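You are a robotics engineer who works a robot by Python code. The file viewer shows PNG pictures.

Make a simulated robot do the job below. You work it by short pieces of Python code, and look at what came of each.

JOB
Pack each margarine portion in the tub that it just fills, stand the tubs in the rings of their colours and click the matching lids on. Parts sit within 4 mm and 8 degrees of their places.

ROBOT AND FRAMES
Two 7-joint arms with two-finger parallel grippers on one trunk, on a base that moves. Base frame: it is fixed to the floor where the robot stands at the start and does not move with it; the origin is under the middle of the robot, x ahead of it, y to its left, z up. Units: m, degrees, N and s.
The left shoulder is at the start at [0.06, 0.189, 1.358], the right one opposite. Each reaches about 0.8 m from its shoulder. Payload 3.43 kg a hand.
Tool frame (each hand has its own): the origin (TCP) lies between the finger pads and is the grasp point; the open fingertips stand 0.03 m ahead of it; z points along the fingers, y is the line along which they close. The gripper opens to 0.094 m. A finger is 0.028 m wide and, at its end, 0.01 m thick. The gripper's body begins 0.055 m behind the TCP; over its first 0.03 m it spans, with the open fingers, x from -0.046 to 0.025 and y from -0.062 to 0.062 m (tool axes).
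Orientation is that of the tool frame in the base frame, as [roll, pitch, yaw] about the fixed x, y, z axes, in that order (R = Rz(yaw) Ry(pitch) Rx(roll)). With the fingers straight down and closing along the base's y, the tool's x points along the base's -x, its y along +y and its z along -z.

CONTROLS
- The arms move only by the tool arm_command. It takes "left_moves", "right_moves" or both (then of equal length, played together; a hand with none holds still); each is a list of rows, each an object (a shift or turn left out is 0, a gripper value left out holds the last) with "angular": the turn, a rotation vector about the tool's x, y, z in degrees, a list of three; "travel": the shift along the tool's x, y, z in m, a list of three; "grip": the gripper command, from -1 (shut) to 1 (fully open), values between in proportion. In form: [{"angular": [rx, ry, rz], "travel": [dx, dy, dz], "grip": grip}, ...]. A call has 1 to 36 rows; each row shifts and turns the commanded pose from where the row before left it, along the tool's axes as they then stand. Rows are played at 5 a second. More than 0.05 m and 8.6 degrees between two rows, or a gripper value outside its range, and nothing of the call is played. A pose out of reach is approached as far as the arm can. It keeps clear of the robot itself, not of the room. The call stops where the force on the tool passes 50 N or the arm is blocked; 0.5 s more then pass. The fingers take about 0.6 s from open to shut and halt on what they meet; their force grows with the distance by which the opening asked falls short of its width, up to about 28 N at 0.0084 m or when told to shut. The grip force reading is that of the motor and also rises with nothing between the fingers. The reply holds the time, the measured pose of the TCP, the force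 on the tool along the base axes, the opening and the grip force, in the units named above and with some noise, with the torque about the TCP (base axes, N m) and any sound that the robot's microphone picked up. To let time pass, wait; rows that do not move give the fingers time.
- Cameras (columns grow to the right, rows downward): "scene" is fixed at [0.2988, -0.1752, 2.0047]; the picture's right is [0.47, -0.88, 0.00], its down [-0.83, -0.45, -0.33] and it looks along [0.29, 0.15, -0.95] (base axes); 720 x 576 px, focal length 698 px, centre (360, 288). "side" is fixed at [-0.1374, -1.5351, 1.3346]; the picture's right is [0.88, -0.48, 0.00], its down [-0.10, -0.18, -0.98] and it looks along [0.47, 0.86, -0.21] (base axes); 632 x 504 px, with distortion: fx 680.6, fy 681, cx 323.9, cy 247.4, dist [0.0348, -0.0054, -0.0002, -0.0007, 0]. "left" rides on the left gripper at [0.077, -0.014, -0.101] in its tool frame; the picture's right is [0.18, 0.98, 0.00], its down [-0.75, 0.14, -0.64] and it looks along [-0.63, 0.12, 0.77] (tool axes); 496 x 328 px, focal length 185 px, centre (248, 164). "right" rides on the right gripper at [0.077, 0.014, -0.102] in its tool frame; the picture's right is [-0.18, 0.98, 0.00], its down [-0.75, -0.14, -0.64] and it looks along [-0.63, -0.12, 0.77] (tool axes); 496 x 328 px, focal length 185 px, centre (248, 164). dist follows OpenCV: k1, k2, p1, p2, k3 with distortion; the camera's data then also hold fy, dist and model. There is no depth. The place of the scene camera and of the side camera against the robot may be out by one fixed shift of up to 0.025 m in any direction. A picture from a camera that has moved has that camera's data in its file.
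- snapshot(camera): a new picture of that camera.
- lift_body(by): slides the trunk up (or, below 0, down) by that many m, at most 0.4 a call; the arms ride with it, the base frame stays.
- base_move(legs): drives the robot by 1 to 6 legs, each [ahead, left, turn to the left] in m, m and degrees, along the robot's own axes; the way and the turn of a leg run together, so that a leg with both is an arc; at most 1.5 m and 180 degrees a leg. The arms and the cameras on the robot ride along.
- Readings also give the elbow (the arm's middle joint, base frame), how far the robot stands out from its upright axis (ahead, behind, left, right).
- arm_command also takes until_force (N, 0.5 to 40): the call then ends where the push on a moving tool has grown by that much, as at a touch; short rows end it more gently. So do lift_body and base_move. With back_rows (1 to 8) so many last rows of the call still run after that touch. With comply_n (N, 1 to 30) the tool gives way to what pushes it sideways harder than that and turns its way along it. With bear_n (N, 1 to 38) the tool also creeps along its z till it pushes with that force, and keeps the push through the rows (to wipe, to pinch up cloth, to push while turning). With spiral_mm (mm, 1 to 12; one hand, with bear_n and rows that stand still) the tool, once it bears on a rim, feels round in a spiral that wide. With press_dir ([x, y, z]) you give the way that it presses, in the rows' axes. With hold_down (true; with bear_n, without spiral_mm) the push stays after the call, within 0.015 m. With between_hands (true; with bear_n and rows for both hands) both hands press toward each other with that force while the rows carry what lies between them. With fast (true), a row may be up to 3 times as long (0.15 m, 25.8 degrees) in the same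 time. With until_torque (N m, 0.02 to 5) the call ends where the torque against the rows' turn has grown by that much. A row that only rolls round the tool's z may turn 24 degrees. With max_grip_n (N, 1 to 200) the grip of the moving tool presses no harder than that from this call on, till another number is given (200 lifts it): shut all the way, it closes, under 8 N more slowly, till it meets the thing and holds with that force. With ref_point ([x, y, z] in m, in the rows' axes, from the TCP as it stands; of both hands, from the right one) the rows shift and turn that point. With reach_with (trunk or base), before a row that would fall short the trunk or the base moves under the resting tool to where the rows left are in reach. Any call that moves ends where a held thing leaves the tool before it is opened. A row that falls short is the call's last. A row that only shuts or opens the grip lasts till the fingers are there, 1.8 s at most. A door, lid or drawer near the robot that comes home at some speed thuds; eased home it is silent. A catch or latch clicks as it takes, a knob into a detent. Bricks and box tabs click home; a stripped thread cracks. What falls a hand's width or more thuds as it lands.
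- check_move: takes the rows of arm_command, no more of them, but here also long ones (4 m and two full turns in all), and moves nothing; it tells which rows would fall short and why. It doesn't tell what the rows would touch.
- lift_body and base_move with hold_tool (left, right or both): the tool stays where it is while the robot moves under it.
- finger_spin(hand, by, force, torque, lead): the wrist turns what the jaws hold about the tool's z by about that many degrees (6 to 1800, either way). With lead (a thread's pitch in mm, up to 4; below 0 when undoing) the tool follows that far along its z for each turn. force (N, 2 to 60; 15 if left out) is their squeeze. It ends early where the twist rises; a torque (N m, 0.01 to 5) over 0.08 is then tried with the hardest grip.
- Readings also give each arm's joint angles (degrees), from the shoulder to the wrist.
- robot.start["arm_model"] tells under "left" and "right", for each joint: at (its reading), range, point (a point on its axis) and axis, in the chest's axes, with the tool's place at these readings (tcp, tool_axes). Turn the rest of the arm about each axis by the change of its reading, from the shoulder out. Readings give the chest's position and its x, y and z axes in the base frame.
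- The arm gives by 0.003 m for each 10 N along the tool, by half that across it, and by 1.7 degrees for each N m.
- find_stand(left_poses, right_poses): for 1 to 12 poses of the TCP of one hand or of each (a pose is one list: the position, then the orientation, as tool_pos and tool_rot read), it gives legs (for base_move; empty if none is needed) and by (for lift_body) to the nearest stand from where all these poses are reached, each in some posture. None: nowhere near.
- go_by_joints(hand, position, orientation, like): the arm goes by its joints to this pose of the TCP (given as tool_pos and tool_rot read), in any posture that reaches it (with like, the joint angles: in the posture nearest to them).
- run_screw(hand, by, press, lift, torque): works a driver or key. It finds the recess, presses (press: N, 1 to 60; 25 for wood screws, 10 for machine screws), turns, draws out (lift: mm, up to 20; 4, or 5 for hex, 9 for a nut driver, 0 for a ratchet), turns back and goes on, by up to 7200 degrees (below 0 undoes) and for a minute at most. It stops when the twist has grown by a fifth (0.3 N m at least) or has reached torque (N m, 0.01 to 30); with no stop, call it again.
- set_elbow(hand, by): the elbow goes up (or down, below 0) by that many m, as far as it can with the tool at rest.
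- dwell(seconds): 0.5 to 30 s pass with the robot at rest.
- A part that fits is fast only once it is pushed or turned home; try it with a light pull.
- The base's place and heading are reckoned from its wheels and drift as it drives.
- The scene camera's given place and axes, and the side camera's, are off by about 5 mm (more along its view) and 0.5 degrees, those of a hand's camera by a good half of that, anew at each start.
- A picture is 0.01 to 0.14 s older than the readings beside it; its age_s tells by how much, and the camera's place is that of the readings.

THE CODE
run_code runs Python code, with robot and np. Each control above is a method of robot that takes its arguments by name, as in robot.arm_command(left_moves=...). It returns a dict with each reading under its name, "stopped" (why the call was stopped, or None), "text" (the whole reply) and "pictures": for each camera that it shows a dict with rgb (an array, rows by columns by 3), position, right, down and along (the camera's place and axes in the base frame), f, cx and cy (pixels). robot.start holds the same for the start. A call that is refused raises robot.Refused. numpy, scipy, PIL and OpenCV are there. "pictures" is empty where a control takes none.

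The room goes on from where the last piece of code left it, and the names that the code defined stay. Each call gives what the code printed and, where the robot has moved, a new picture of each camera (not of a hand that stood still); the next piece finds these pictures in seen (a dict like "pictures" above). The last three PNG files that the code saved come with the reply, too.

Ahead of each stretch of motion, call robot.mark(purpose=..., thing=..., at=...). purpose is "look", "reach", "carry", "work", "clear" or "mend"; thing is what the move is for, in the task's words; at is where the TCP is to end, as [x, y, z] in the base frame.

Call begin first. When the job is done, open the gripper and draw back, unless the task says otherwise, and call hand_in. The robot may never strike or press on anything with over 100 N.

Request:
begin()

```text
The code runs in /workdir/runs/start0.
t: 0.0
left_tool_pos: [0.2903, 0.4632, 1.2756]
left_tool_rot: [-179.9, 0.0, 179.9]
left_ft_force: [-0.2, -0.3, -0.3]
left_wrist_torque: [-0.01, -0.01, -0.02]
left_width: 0.0938
left_grasp_force: 0.0
left_joint angles: [50.2, 22.0, -4.5, 117.1, 0.0, 45.3, -50.2]
left_elbow: [0.1473, 0.2968, 1.6462]
right_tool_pos: [0.3507, -0.3971, 1.1368]
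right_tool_rot: [179.9, -0.1, -179.9]
right_ft_force: [0.8, 0.5, 0.2]
right_wrist_torque: [-0.02, 0.0, 0.01]
right_width: 0.0939
right_grasp_force: 0.0
right_joint angles: [35.8, 25.2, 26.2, 104.0, 0.0, 24.6, -35.8]
right_elbow: [0.2323, -0.315, 1.5708]
trunk travel left (down, up): [-0.93, 0.06]
robot x, y, heading: [-0.0022, -0.0036, 0.1]
stands out: [0.405, 0.23, 0.525, 0.46]
chest position: [0.0016, 0.0012, 1.3566]
chest axes: [[1.0, 0.0, -0.0011], [0.0, 1.0, -0.0001], [0.0011, 0.0001, 1.0]]
at 0 s; pictures: scene, right, left, side
```

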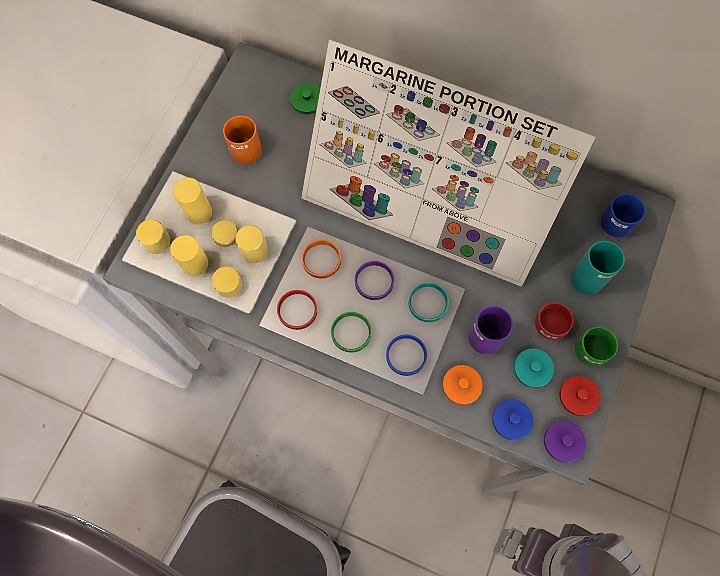

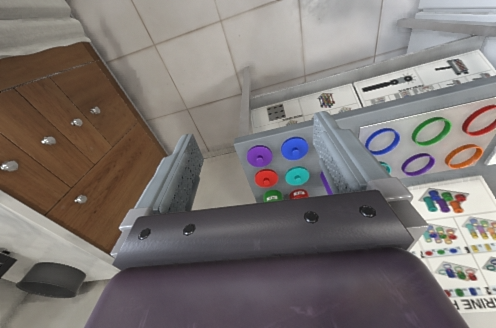

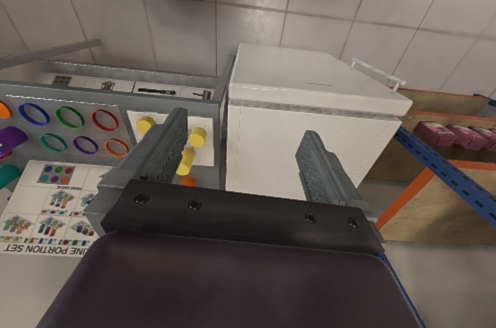

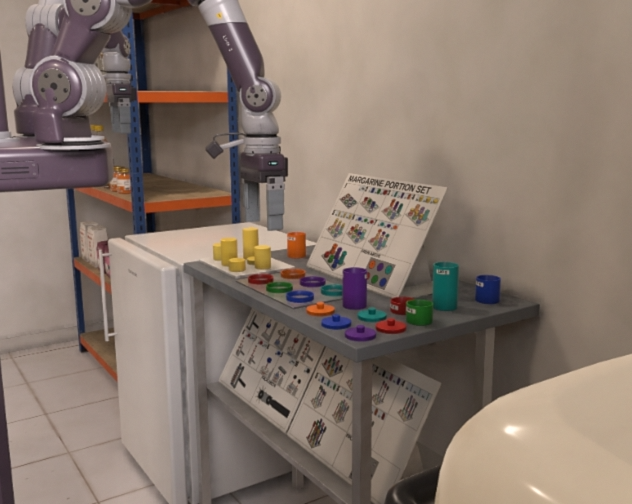

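```python
from PIL import Image
import cv2
S=robot.start
print(S.keys())
for k,p in S['pictures'].items():
    print(k,{a:(b if a!='rgb' else b.shape) for a,b in p.items()})
print(S['arm_model'])
def crop(img,box,s,name):
    im=Image.fromarray(img).crop(box); im=im.resize((int(im.width*s),int(im.height*s)),Image.LANCZOS); im.save(name)
sc=S['pictures']['scene']['rgb']
crop(sc,(290,30,610,300),4,'a.png')
crop(S['pictures']['side']['rgb'],(180,160,560,380),3.6,'b.png')
```

```text
dict_keys(['stopped', 'text', 't', 'left_tool_pos', 'left_tool_rot', 'left_ft_force', 'left_wrist_torque', 'left_width', 'left_grasp_force', 'left_joint angles', 'left_elbow', 'right_tool_pos', 'right_tool_rot', 'right_ft_force', 'right_wrist_torque', 'right_width', 'right_grasp_force', 'right_joint angles', 'right_elbow', 'trunk travel left (down, up)', 'robot x, y, heading', 'stands out', 'chest position', 'chest axes', 'pictures', 'arm_model'])
scene {'position': array([ 0.2988, -0.1752,  2.0047]), 'right': array([ 0.4741, -0.8805,  0.    ]), 'down': array([-0.8325, -0.4482, -0.3256]), 'along': array([ 0.2867,  0.1544, -0.9455]), 'f': 697.6, 'cx': 360.0, 'cy': 288.0, 'age_s': 0.082, 'rgb': (576, 720, 3)}
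right {'position': array([ 0.2737, -0.3836,  1.2381]), 'right': array([1.861e-01, 9.825e-01, 5.000e-04]), 'down': array([ 0.754 , -0.1432,  0.6411]), 'along': array([ 0.6299, -0.1189, -0.7674]), 'f': 184.6, 'cx': 248.0, 'cy': 164.0, 'age_s': 0.051, 'rgb': (328, 496, 3)}
left {'position': array([0.2134, 0.4478, 1.3756]), 'right': array([-1.847e-01,  9.828e-01, -9.000e-04]), 'down': array([0.7545, 0.1424, 0.6407]), 'along': array([ 0.6298,  0.1176, -0.7678]), 'f': 184.6, 'cx': 248.0, 'cy': 164.0, 'age_s': 0.018, 'rgb': (328, 496, 3)}
side {'position': array([-0.1374, -1.5351,  1.3346]), 'right': array([ 0.8773, -0.4799,  0.    ]), 'down': array([-0.0988, -0.1807, -0.9786]), 'along': array([ 0.4697,  0.8585, -0.2059]), 'f': 680.6, 'cx': 323.9, 'cy': 247.4, 'fy': 681.0, 'dist': array([ 0.0348, -0.0054, -0.0002, -0.0007,  0.    ]), 'model': 'radial', 'age_s': 0.109, 'rgb': (504, 632, 3)}
{'left': {'at': [50.17, 22.02, -4.46, 117.09, 0.0, 45.35, -50.17], 'range': [[-129.0, 129.0], [-18.0, 155.0], [-26.0, 95.0], [2.0, 147.0], [-164.0, 164.0], [-115.0, 55.0], [-172.0, 172.0]], 'point': [[0.0587, 0.1887, -0.0995], [0.0586, 0.1887, 0.0005], [0.0965, 0.2344, 0.1477], [0.1482, 0.2965, 0.2887], [0.2033, 0.3625, 0.2526], [0.2873, 0.463, 0.1234], [0.2873, 0.463, 0.0534]], 'axis': [[-0.0011, -0.0001, 1.0], [-0.7679, 0.6405, -0.0007], [-0.7679, 0.6405, -0.0007], [-0.7679, 0.6405, -0.0007], [-0.4564, -0.5464, 0.7022], [-0.7679, 0.6406, -0.0007], [-0.0011, -0.0002, 1.0]], 'slides': [False, False, False, False, False, False, False], 'tcp': [0.2875, 0.4631, -0.0816], 'tool_axes': [[-1.0, 0.0, -0.0011], [0.0, 1.0, 0.0002], [0.0011, 0.0002, -1.0]]}, 'right': {'at': [35.77, 25.19, 26.24, 104.01, -0.01, 24.56, -35.76], 'range': [[-129.0, 129.0], [-18.0, 155.0], [-26.0, 95.0], [2.0, 147.0], [-164.0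, 164.0], [-115.0, 55.0], [-172.0, 172.0]], 'point': [[0.0587, -0.189, -0.0996], [0.0586, -0.189, 0.0004], [0.1132, -0.2285, 0.1442], [0.2314, -0.3137, 0.2161], [0.2863, -0.3531, 0.1519], [0.3485, -0.3978, -0.0154], [0.3485, -0.3978, -0.0854]], 'axis': [[0.0011, 0.0001, -1.0], [0.5845, 0.8114, 0.0007], [0.5845, 0.8114, 0.0007], [0.5845, 0.8114, 0.0007], [0.3382, -0.2428, -0.9092], [0.5844, 0.8115, 0.0006], [0.001, 0.0001, -1.0]], 'slides': [False, False, False, False, False, False, False], 'tcp': [0.3487, -0.3978, -0.2204], 'tool_axes': [[-1.0, 0.0, -0.001], [0.0, 1.0, 0.0001], [0.001, 0.0001, -1.0]]}}
at 0 s; pictures: a.png, b.png
```

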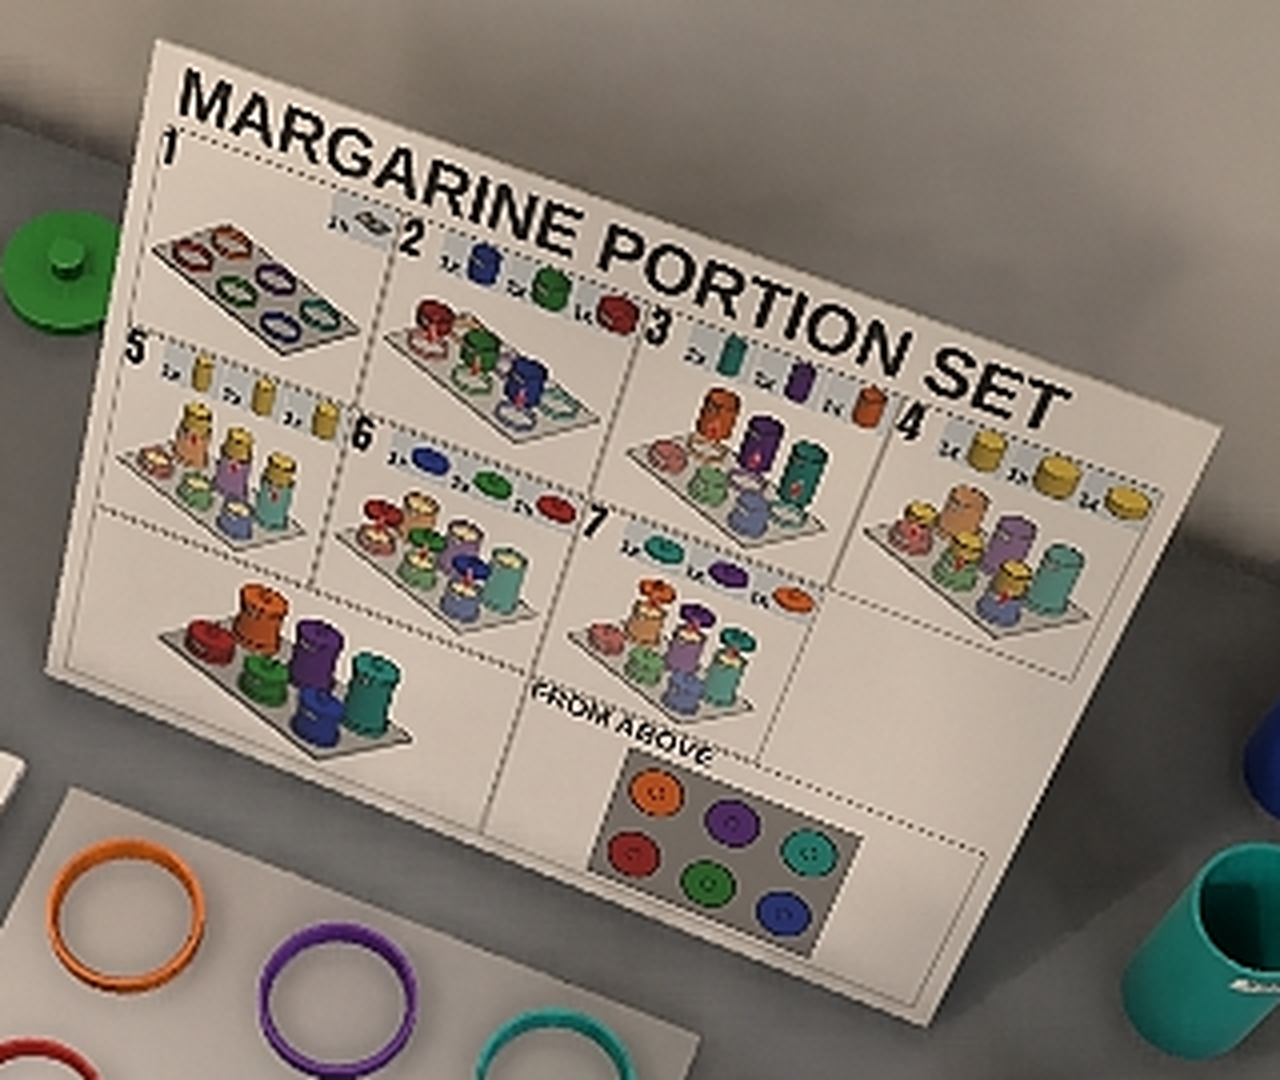

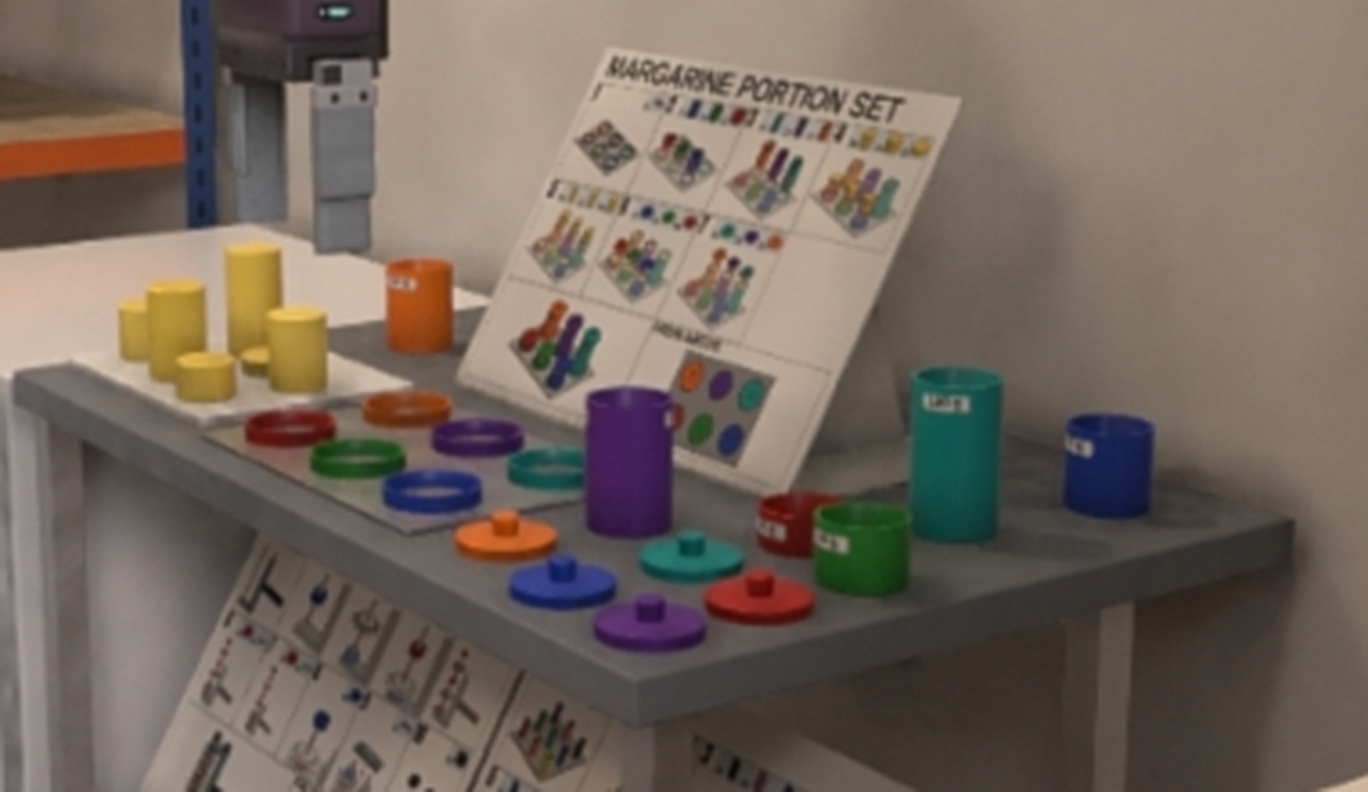

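```python
def avg(cam,n=8):
    ims=[]
    for i in range(n):
        r=robot.snapshot(camera=cam); p=r['pictures'][cam]; ims.append(p['rgb'].astype(float))
    p=dict(p); p['rgb']=np.clip(np.mean(ims,0)+.5,0,255).astype(np.uint8); p['t']=r.get('t'); return p
P0={c:avg(c) for c in ['scene','side','left','right']}
print(P0['right']['t'])
def gridcrop(img,box,s,name,step=10,pts=None):
    from PIL import ImageDraw
    im=Image.fromarray(img).crop(box); im=im.resize((int(im.width*s),int(im.height*s)),Image.BICUBIC)
    d=ImageDraw.Draw(im)
    for x in range((box[0]//step+1)*step,box[2],step):
        X=(x-box[0]+.5)*s; d.line([(X,0),(X,6)],fill=(255,255,255)); d.text((X-8,8),str(x),fill=(255,255,0))
    for y in range((box[1]//step+1)*step,box[3],step):
        Y=(y-box[1]+.5)*s; d.line([(0,Y),(6,Y)],fill=(255,255,255)); d.text((8,Y-5),str(y),fill=(255,255,0))
    if pts is not None:
        for q in pts:
            X=(q[0]-box[0]+.5)*s; Y=(q[1]-box[1]+.5)*s
            d.ellipse([X-.8,Y-.8,X+.8,Y+.8],fill=(255,255,255))
    im.save(name)
gridcrop(P0['scene']['rgb'],(430,180,690,490),4,'a.png')
gridcrop(P0['scene']['rgb'],(100,70,470,400),3.5,'b.png')
gridcrop(P0['side']['rgb'],(180,215,360,325),8,'c.png')
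```

```text
None
at 0 s; pictures: a.png, b.png, c.png
```

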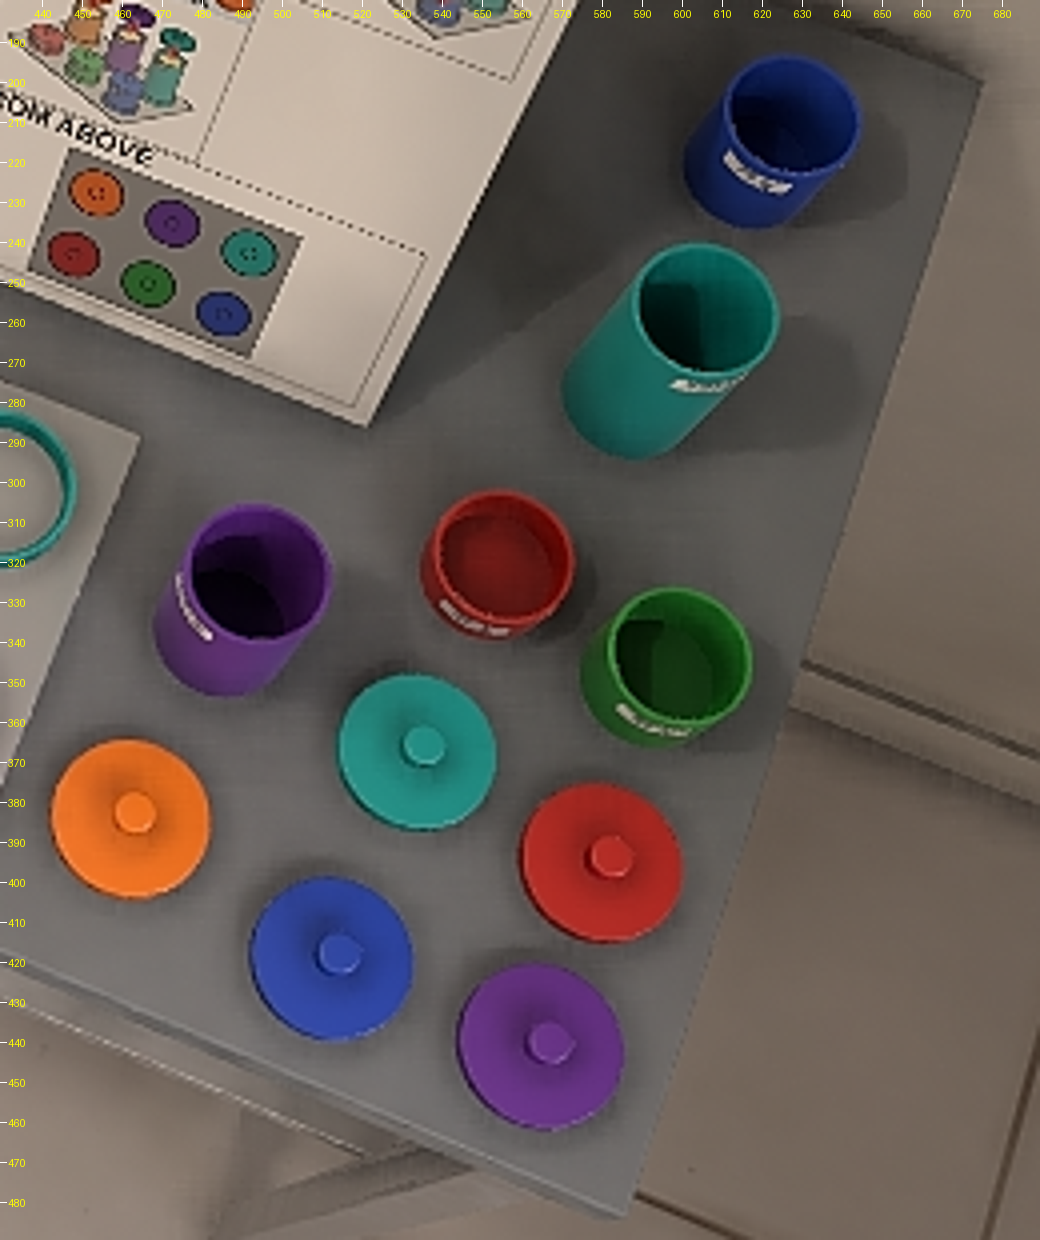

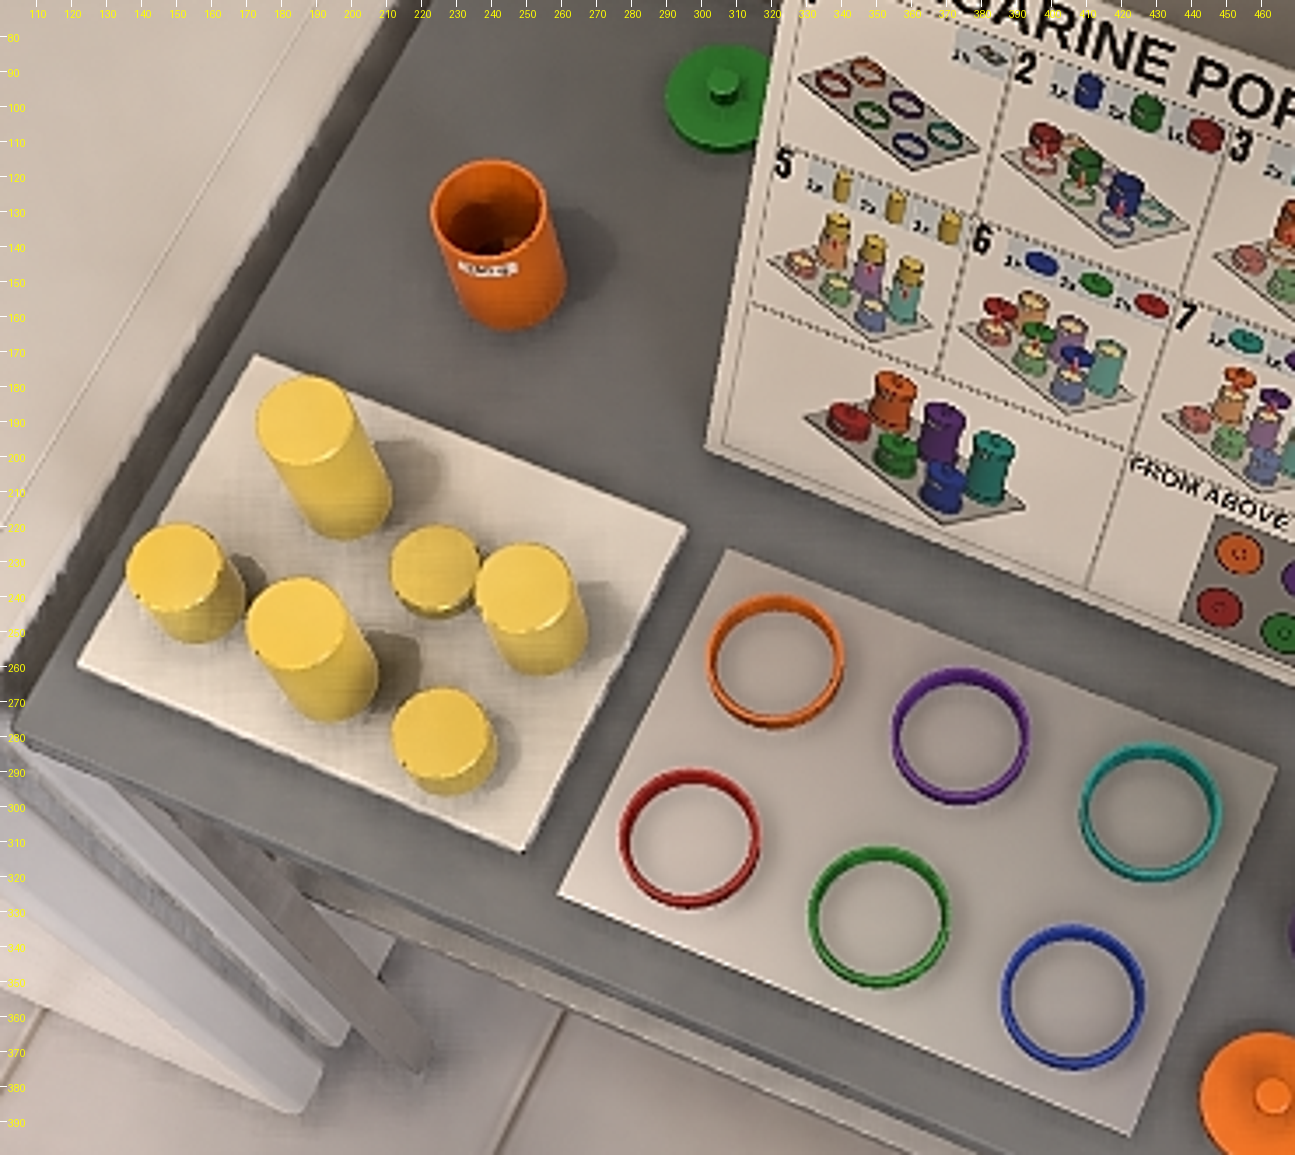

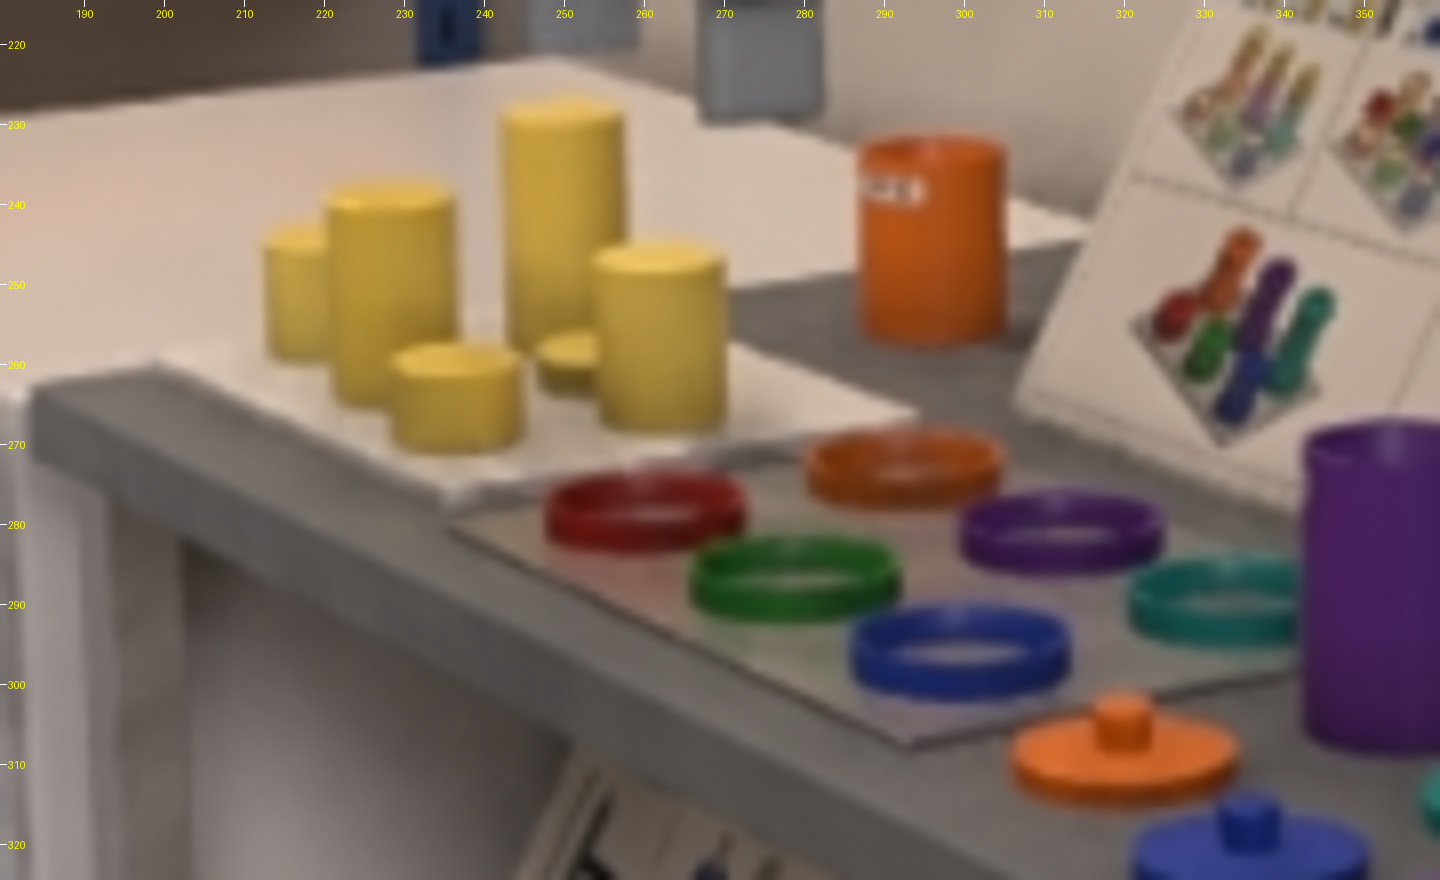

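```python
gridcrop(P0['side']['rgb'],(295,250,550,370),5.6,'a.png')
gridcrop(P0['right']['rgb'],(225,85,496,215),5.2,'b.png')
gridcrop(P0['left']['rgb'],(0,75,240,200),6,'c.png')
def proj(p,X):
    X=np.atleast_2d(X)-p['position']
    x=X@p['right']/(X@p['along']); y=X@p['down']/(X@p['along'])
    if 'dist' in p:
        k1,k2,p1,p2,k3=p['dist']; r2=x*x+y*y; c=1+k1*r2+k2*r2**2+k3*r2**3
        x,y=x*c+2*p1*x*y+p2*(r2+2*x*x), y*c+p1*(r2+2*y*y)+2*p2*x*y
    return np.stack([p['cx']+p['f']*x,p['cy']+p.get('fy',p['f'])*y],1)
def ray(p,uv):
    x=(uv[0]-p['cx'])/p['f']; y=(uv[1]-p['cy'])/p.get('fy',p['f'])
    if 'dist' in p:
        x,y=cv2.undistortPoints(np.array([[[x,y]]]),np.eye(3),p['dist'])[0,0]
    d=p['along']+x*p['right']+y*p['down']; return d/np.linalg.norm(d)
def onz(p,uv,z):
    d=ray(p,uv); return p['position']+d*(z-p['position'][2])/d[2]
def tri(obs):
    A=np.zeros((3,3));b=np.zeros(3)
    for p,uv in obs:
        d=ray(p,uv);M=np.eye(3)-np.outer(d,d);A+=M;b+=M@p['position']
    X=np.linalg.solve(A,b); return X,[np.round(proj(p,X)[0]-uv,1) for p,uv in obs]
np.set_printoptions(precision=4,suppress=True,linewidth=160)
for n,a,b in [('lid o',(463,382),(320,302)),('ring b',(405.5,353.5),(299.5,293.5)),('tub o',(238.5,128),(296,233)),('tub p',(493.5,321.5),(354.5,270)),('corner',(585.5,483),(358,348.5)),('cornerFR',(675,199),(539.5,304.5)),('cornerNL',(103,276),(183.5,263))]:
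    print(n,tri([(P0['scene'],a),(P0['side'],b)]))
```

```text
lid o (array([ 0.5741, -0.2158,  0.8915]), [array([ 0.1, -0.1]), array([-0., -0.])])
ring b (array([ 0.5734, -0.1124,  0.8862]), [array([ 0.1, -0.1]), array([-0., -0.])])
tub o (array([0.7808, 0.3247, 0.944 ]), [array([ 0.3, -0.3]), array([-0.2,  0. ])])
tub p (array([ 0.667 , -0.214 ,  0.9556]), [array([-0.1,  0. ]), array([ 0.1, -0. ])])
corner (array([ 0.5276, -0.4565,  0.8657]), [array([ 0.6, -0.5]), array([-0.5,  0.1])])
cornerFR (array([ 1.0636, -0.4097,  0.8664]), [array([ 0.2, -0.2]), array([-0.1,  0.1])])
cornerNL (array([0.4504, 0.4137, 0.8677]), [array([-0.6,  0.5]), array([ 0.5, -0. ])])
at 0 s; pictures: a.png, b.png, c.png
```

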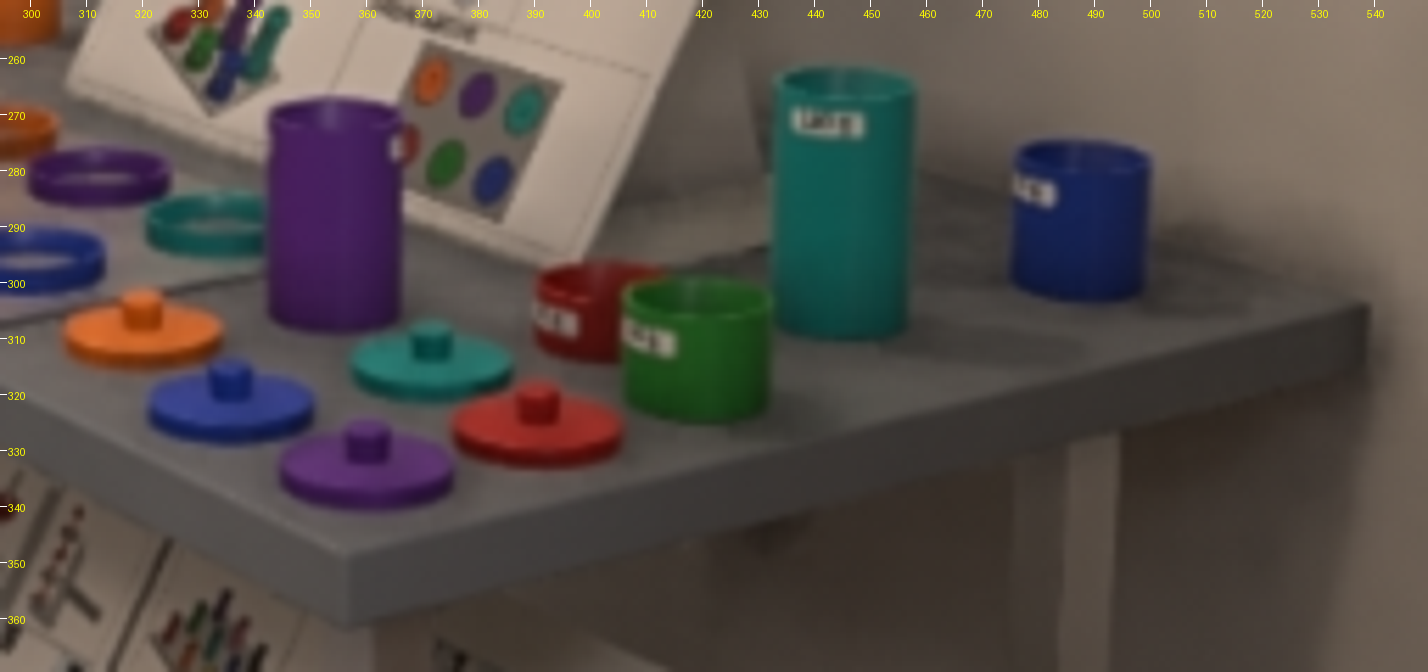

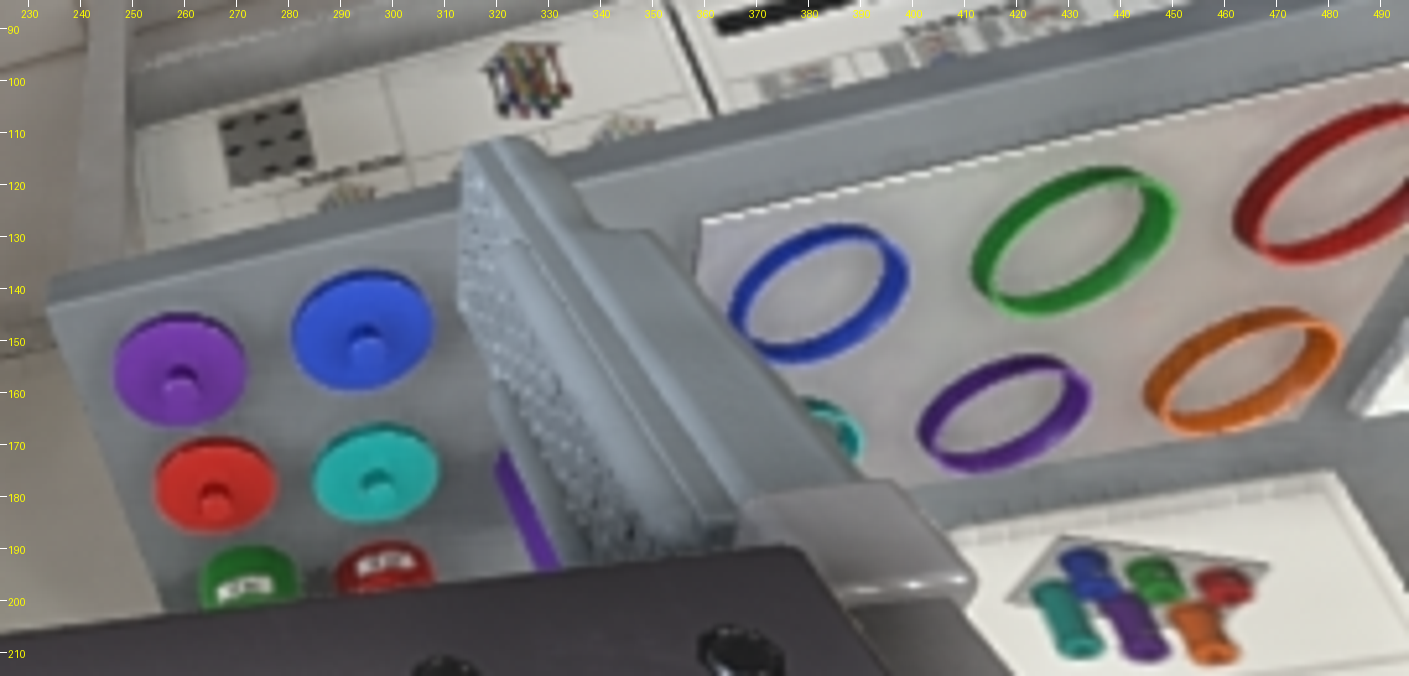

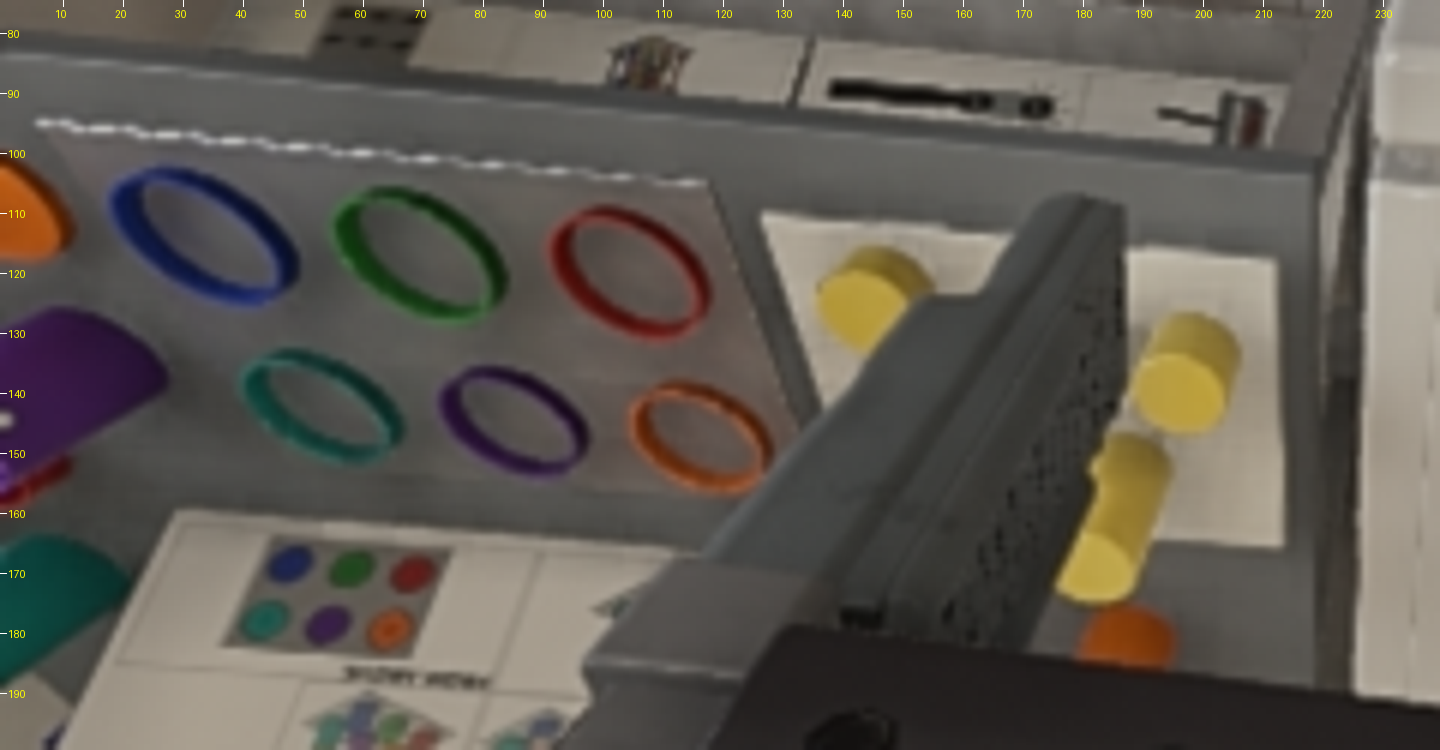

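```python
from scipy.spatial.transform import Rotation as Rot
from scipy.optimize import least_squares
obs={
'ring_b':dict(scene=(405.7,353),side=(299.5,293.5),right=(384,143),left=(31.5,115)),
'ring_g':dict(scene=(350.5,330),side=(278.8,284.8),right=(434,133),left=(68,118)),
'ring_r':dict(scene=(296,308),side=(260.2,276.5),left=(103,121)),
'ring_t':dict(scene=(428,300.3),side=(333.5,287),left=(52,143.5)),
'ring_p':dict(scene=(373.7,278.5),side=(312,279),right=(419.5,166),left=(84,146)),
'ring_o':dict(scene=(320.6,257.2),side=(292.3,271),right=(466,158),left=(115.5,148.5)),
'lid_o':dict(scene=(463,382),side=(320,302.3)),
'lid_b':dict(scene=(514.3,417.7),side=(335.5,314.5),right=(295.5,152.5)),
'lid_p':dict(scene=(567,440),side=(360,325.7),right=(259.3,160)),
'lid_t':dict(scene=(535.5,365.5),side=(371.5,307.6),right=(297.5,179)),
'lid_r':dict(scene=(582.3,393.4),side=(390.5,318.8),right=(266,181.5)),
'tub_o':dict(scene=(238.7,128.7),side=(296,233)),
'tub_p':dict(scene=(494,322.3),side=(354.3,270)),
'tub_r':dict(scene=(555.3,319),side=(402.5,299.7)),
'tub_g':dict(scene=(599,343.5),side=(419.3,302.3)),
'tub_t':dict(scene=(606,256.7),side=(445.5,264.3)),
'tub_b':dict(scene=(627.3,208.3),side=(487.7,277.3)),
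'por_t':dict(scene=(186.3,189.3),side=(249.7,228.5),left=(182,170)),
'por_p':dict(scene=(183.7,247.3),side=(228.3,239)),
'por_o':dict(scene=(249,237),side=(262,246.7)),
'por_b':dict(scene=(149.3,231.3),side=(220,244.3),left=(196.3,140)),
'por_g':dict(scene=(224.7,279),side=(236.5,259.3),left=(143,126.3)),
'por_r':dict(scene=(223.5,231.5),side=(254.5,258)),
}
names=list(obs)
def corr(p,c):
    q=dict(p); R=Rot.from_rotvec(c[3:]).as_matrix(); q['position']=p['position']+c[:3]
    for k in ['right','down','along']: q[k]=R@p[k]
    return q
cams=['scene','side','left','right']
X0=np.array([tri([(P0[c],uv) for c,uv in obs[n].items() if c in('scene','side')])[0] for n in names])
def res(v):
    sh=v[:3]; cc=v[3:27].reshape(4,6).copy(); X=v[27:].reshape(-1,3)
    r=list(sh/0.014)
    for i in range(4):
        s=1 if i<2 else .55
        r+=list(cc[i,:3]/(0.004*s))+list(cc[i,3:]/np.radians(0.35*s))
    cc[:2,:3]+=sh
    Q={c:corr(P0[c],cc[i]) for i,c in enumerate(cams)}
    for j,n in enumerate(names):
        for c,uv in obs[n].items(): r+=list((proj(Q[c],X[j])[0]-uv)/0.5)
    return np.array(r)
s=least_squares(res,np.r_[np.zeros(27),X0.ravel()])
print(s.cost,s.x[:3]);print(s.x[3:27].reshape(4,6))
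X1=dict(zip(names,s.x[27:].reshape(-1,3)))
for n in names: print(n,X1[n])
cc=s.x[3:27].reshape(4,6).copy(); cc[:2,:3]+=s.x[:3]
Q={c:corr(P0[c],cc[i]) for i,c in enumerate(cams)}
X1['lid_g']=onz(Q['scene'],(306,92.5),X1['lid_o'][2]); print(X1['lid_g'])
for n,a,b in [('TL',(329,40),(349,173)),('TR',(595,137),(447,187)),('BL',(301,198),(306.5,265)),('BR',(521,286),(398,297.5)),('corner',(585.5,483),(358,348.5)),('cornerFR',(675,199),(539.5,304.5)),('cornerNL',(103,276),(183.5,263)),('board',(249,313),(236,275)),('board',(295.5,220),(294,266)),('fridge',(225,51),(340,248))]:
    print(n,tri([(Q['scene'],a),(Q['side'],b)]))
```

```text
9.31089090888819 [-0.0108 -0.0085 -0.0033]
[[-0.0017 -0.0003  0.0003  0.0002  0.0031 -0.0011]
 [ 0.0008 -0.0004 -0.0006  0.0017  0.0058  0.0015]
 [ 0.0018 -0.0001  0.0011 -0.0006 -0.0034 -0.0007]
 [-0.0015  0.0003 -0.001  -0.0029  0.001   0.003 ]]
ring_b [ 0.5584 -0.1212  0.8815]
ring_g [ 0.5496 -0.0221  0.8819]
ring_r [0.5401 0.0761 0.8825]
ring_t [ 0.6573 -0.1125  0.8813]
ring_p [ 0.6484 -0.0139  0.8814]
ring_o [0.6393 0.0847 0.8828]
lid_o [ 0.5584 -0.2247  0.8857]
lid_b [ 0.5451 -0.3212  0.8857]
lid_p [ 0.5528 -0.4087  0.8846]
lid_t [ 0.6387 -0.3172  0.8847]
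lid_r [ 0.6325 -0.4017  0.8841]
tub_o [0.7644 0.3152 0.9385]
tub_p [ 0.6506 -0.2243  0.9504]
tub_r [ 0.7248 -0.3138  0.8904]
tub_g [ 0.7145 -0.3906  0.9055]
tub_t [ 0.8285 -0.3354  0.9658]
tub_b [ 0.9524 -0.3411  0.9201]
por_t [0.6137 0.3195 0.9654]
por_p [0.5278 0.2729 0.9507]
por_o [0.5981 0.1943 0.935 ]
por_b [0.5314 0.3528 0.9205]
por_g [0.5223 0.2005 0.9062]
por_r [0.5992 0.2545 0.8902]
[0.9136 0.2697 0.8857]
TL (array([0.8763, 0.1857, 1.1283]), [array([ 1.1, -1. ]), array([-0.6,  0.2])])
TR (array([ 0.9091, -0.2301,  1.1278]), [array([ 0.7, -0.5]), array([-0.4,  0.2])])
BL (array([0.7271, 0.1739, 0.8705]), [array([ 0.5, -0.5]), array([-0.4,  0.1])])
BR (array([ 0.7606, -0.2419,  0.8718]), [array([ 0.9, -0.7]), array([-0.7,  0.3])])
corner (array([ 0.5117, -0.4658,  0.8607]), [array([ 0.7, -0.6]), array([-0.7,  0.2])])
cornerFR (array([ 1.0474, -0.4188,  0.8591]), [array([-0.3,  0.2]), array([ 0.3, -0.2])])
cornerNL (array([0.4347, 0.4052, 0.8641]), [array([-0.8,  0.6]), array([ 0.6, -0. ])])
board (array([0.4971, 0.1428, 0.8768]), [array([ 0.4, -0.4]), array([-0.3,  0. ])])
board (array([0.6815, 0.1598, 0.8763]), [array([-0.2,  0.1]), array([ 0.2, -0.1])])
fridge (array([0.9813, 0.4744, 0.8314]), [array([11.4, -9. ]), array([-8.1,  2.1])])
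at 0 s; pictures: none, as the robot has not moved
```

```python
gridcrop(P0['scene']['rgb'],(0,280,720,576),2,'a.png',step=20)
gridcrop(P0['side']['rgb'],(0,0,632,504),2.2,'b.png',step=20)
gridcrop(P0['right']['rgb'],(0,0,496,328),2.8,'c.png',step=20)
for z in [0.1,0.2,0.3,0.4]:
    print(z,[onz(Q['scene'],uv,z) for uv in [(228,481),(349,549),(280,508),(190,525),(345,570)]])
# shelf front edge, in the plane of the table legs
a=np.array([0.5117,-0.4658]);b=np.array([0.4347,0.4052]); t=(b-a)/np.linalg.norm(b-a); nrm=np.array([t[1],-t[0],0])
print(nrm,np.degrees(np.arctan2(nrm[1],nrm[0])))
def onplane(p,uv,off):
    d=ray(p,uv); k=(off+(np.r_[a,0]-p['position'])@nrm)/(d@nrm); return p['position']+k*d
for uv in [(207,385),(207,395),(325,500),(340,497)]: print(uv,[onplane(Q['side'],uv,o) for o in (0.02,0.05)])
for uv in [(252,95),(252,100),(470,40)]: print(uv,[onplane(Q['right'],uv,o) for o in (0.02,0.05)])
D=[180,0,180]
print(robot.find_stand(right_poses=[[0.952,-0.341,0.95]+D,[0.531,0.353,0.94]+D,[0.558,-0.225,0.9]+D,[0.558,-0.121,0.9]+D],left_poses=[[0.914,0.27,0.9]+D,[0.598,0.194,0.95]+D]))
```

```text
0.1 [array([0.2195, 0.1783, 0.1   ]), array([ 0.2229, -0.1825,  0.1   ]), array([0.2258, 0.0234, 0.1   ]), array([0.0796, 0.207 , 0.1   ]), array([ 0.1744, -0.1973,  0.1   ])]
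0.2 [array([0.2231, 0.1593, 0.2   ]), array([ 0.2262, -0.1825,  0.2   ]), array([0.229 , 0.0125, 0.2   ]), array([0.0905, 0.1864, 0.2   ]), array([ 0.1803, -0.1966,  0.2   ])]
0.3 [array([0.2266, 0.1402, 0.3   ]), array([ 0.2296, -0.1826,  0.3   ]), array([0.2321, 0.0016, 0.3   ]), array([0.1014, 0.1659, 0.3   ]), array([ 0.1861, -0.1959,  0.3   ])]
0.4 [array([0.2301, 0.1212, 0.4   ]), array([ 0.2329, -0.1827,  0.4   ]), array([ 0.2353, -0.0093,  0.4   ]), array([0.1122, 0.1453, 0.4   ]), array([ 0.192 , -0.1952,  0.4   ])]
[0.9961 0.0881 0.    ] 5.052049959936044
(207, 385) [array([0.4622, 0.3213, 0.4998]), array([0.4859, 0.3939, 0.4675])]
(207, 395) [array([0.4619, 0.3245, 0.4664]), array([0.4856, 0.3971, 0.4328])]
(325, 500) [array([ 0.5186, -0.3172,  0.4509]), array([ 0.5445, -0.2695,  0.4166])]
(340, 497) [array([ 0.5239, -0.3762,  0.489 ]), array([ 0.55  , -0.3308,  0.4562])]
(252, 95) [array([ 0.5274, -0.4166,  0.5051]), array([ 0.5579, -0.4206,  0.4177])]
(252, 100) [array([ 0.5275, -0.4174,  0.5571]), array([ 0.558 , -0.4215,  0.4759])]
(470, 40) [array([0.4665, 0.2727, 0.5558]), array([0.4897, 0.3509, 0.4745])]
{'stopped': None, 'text': 'legs: None\nby: None', 'legs': None, 'by': None, 'pictures': {}}
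at 0 s; pictures: scene, side, a.png, b.png, c.png
```

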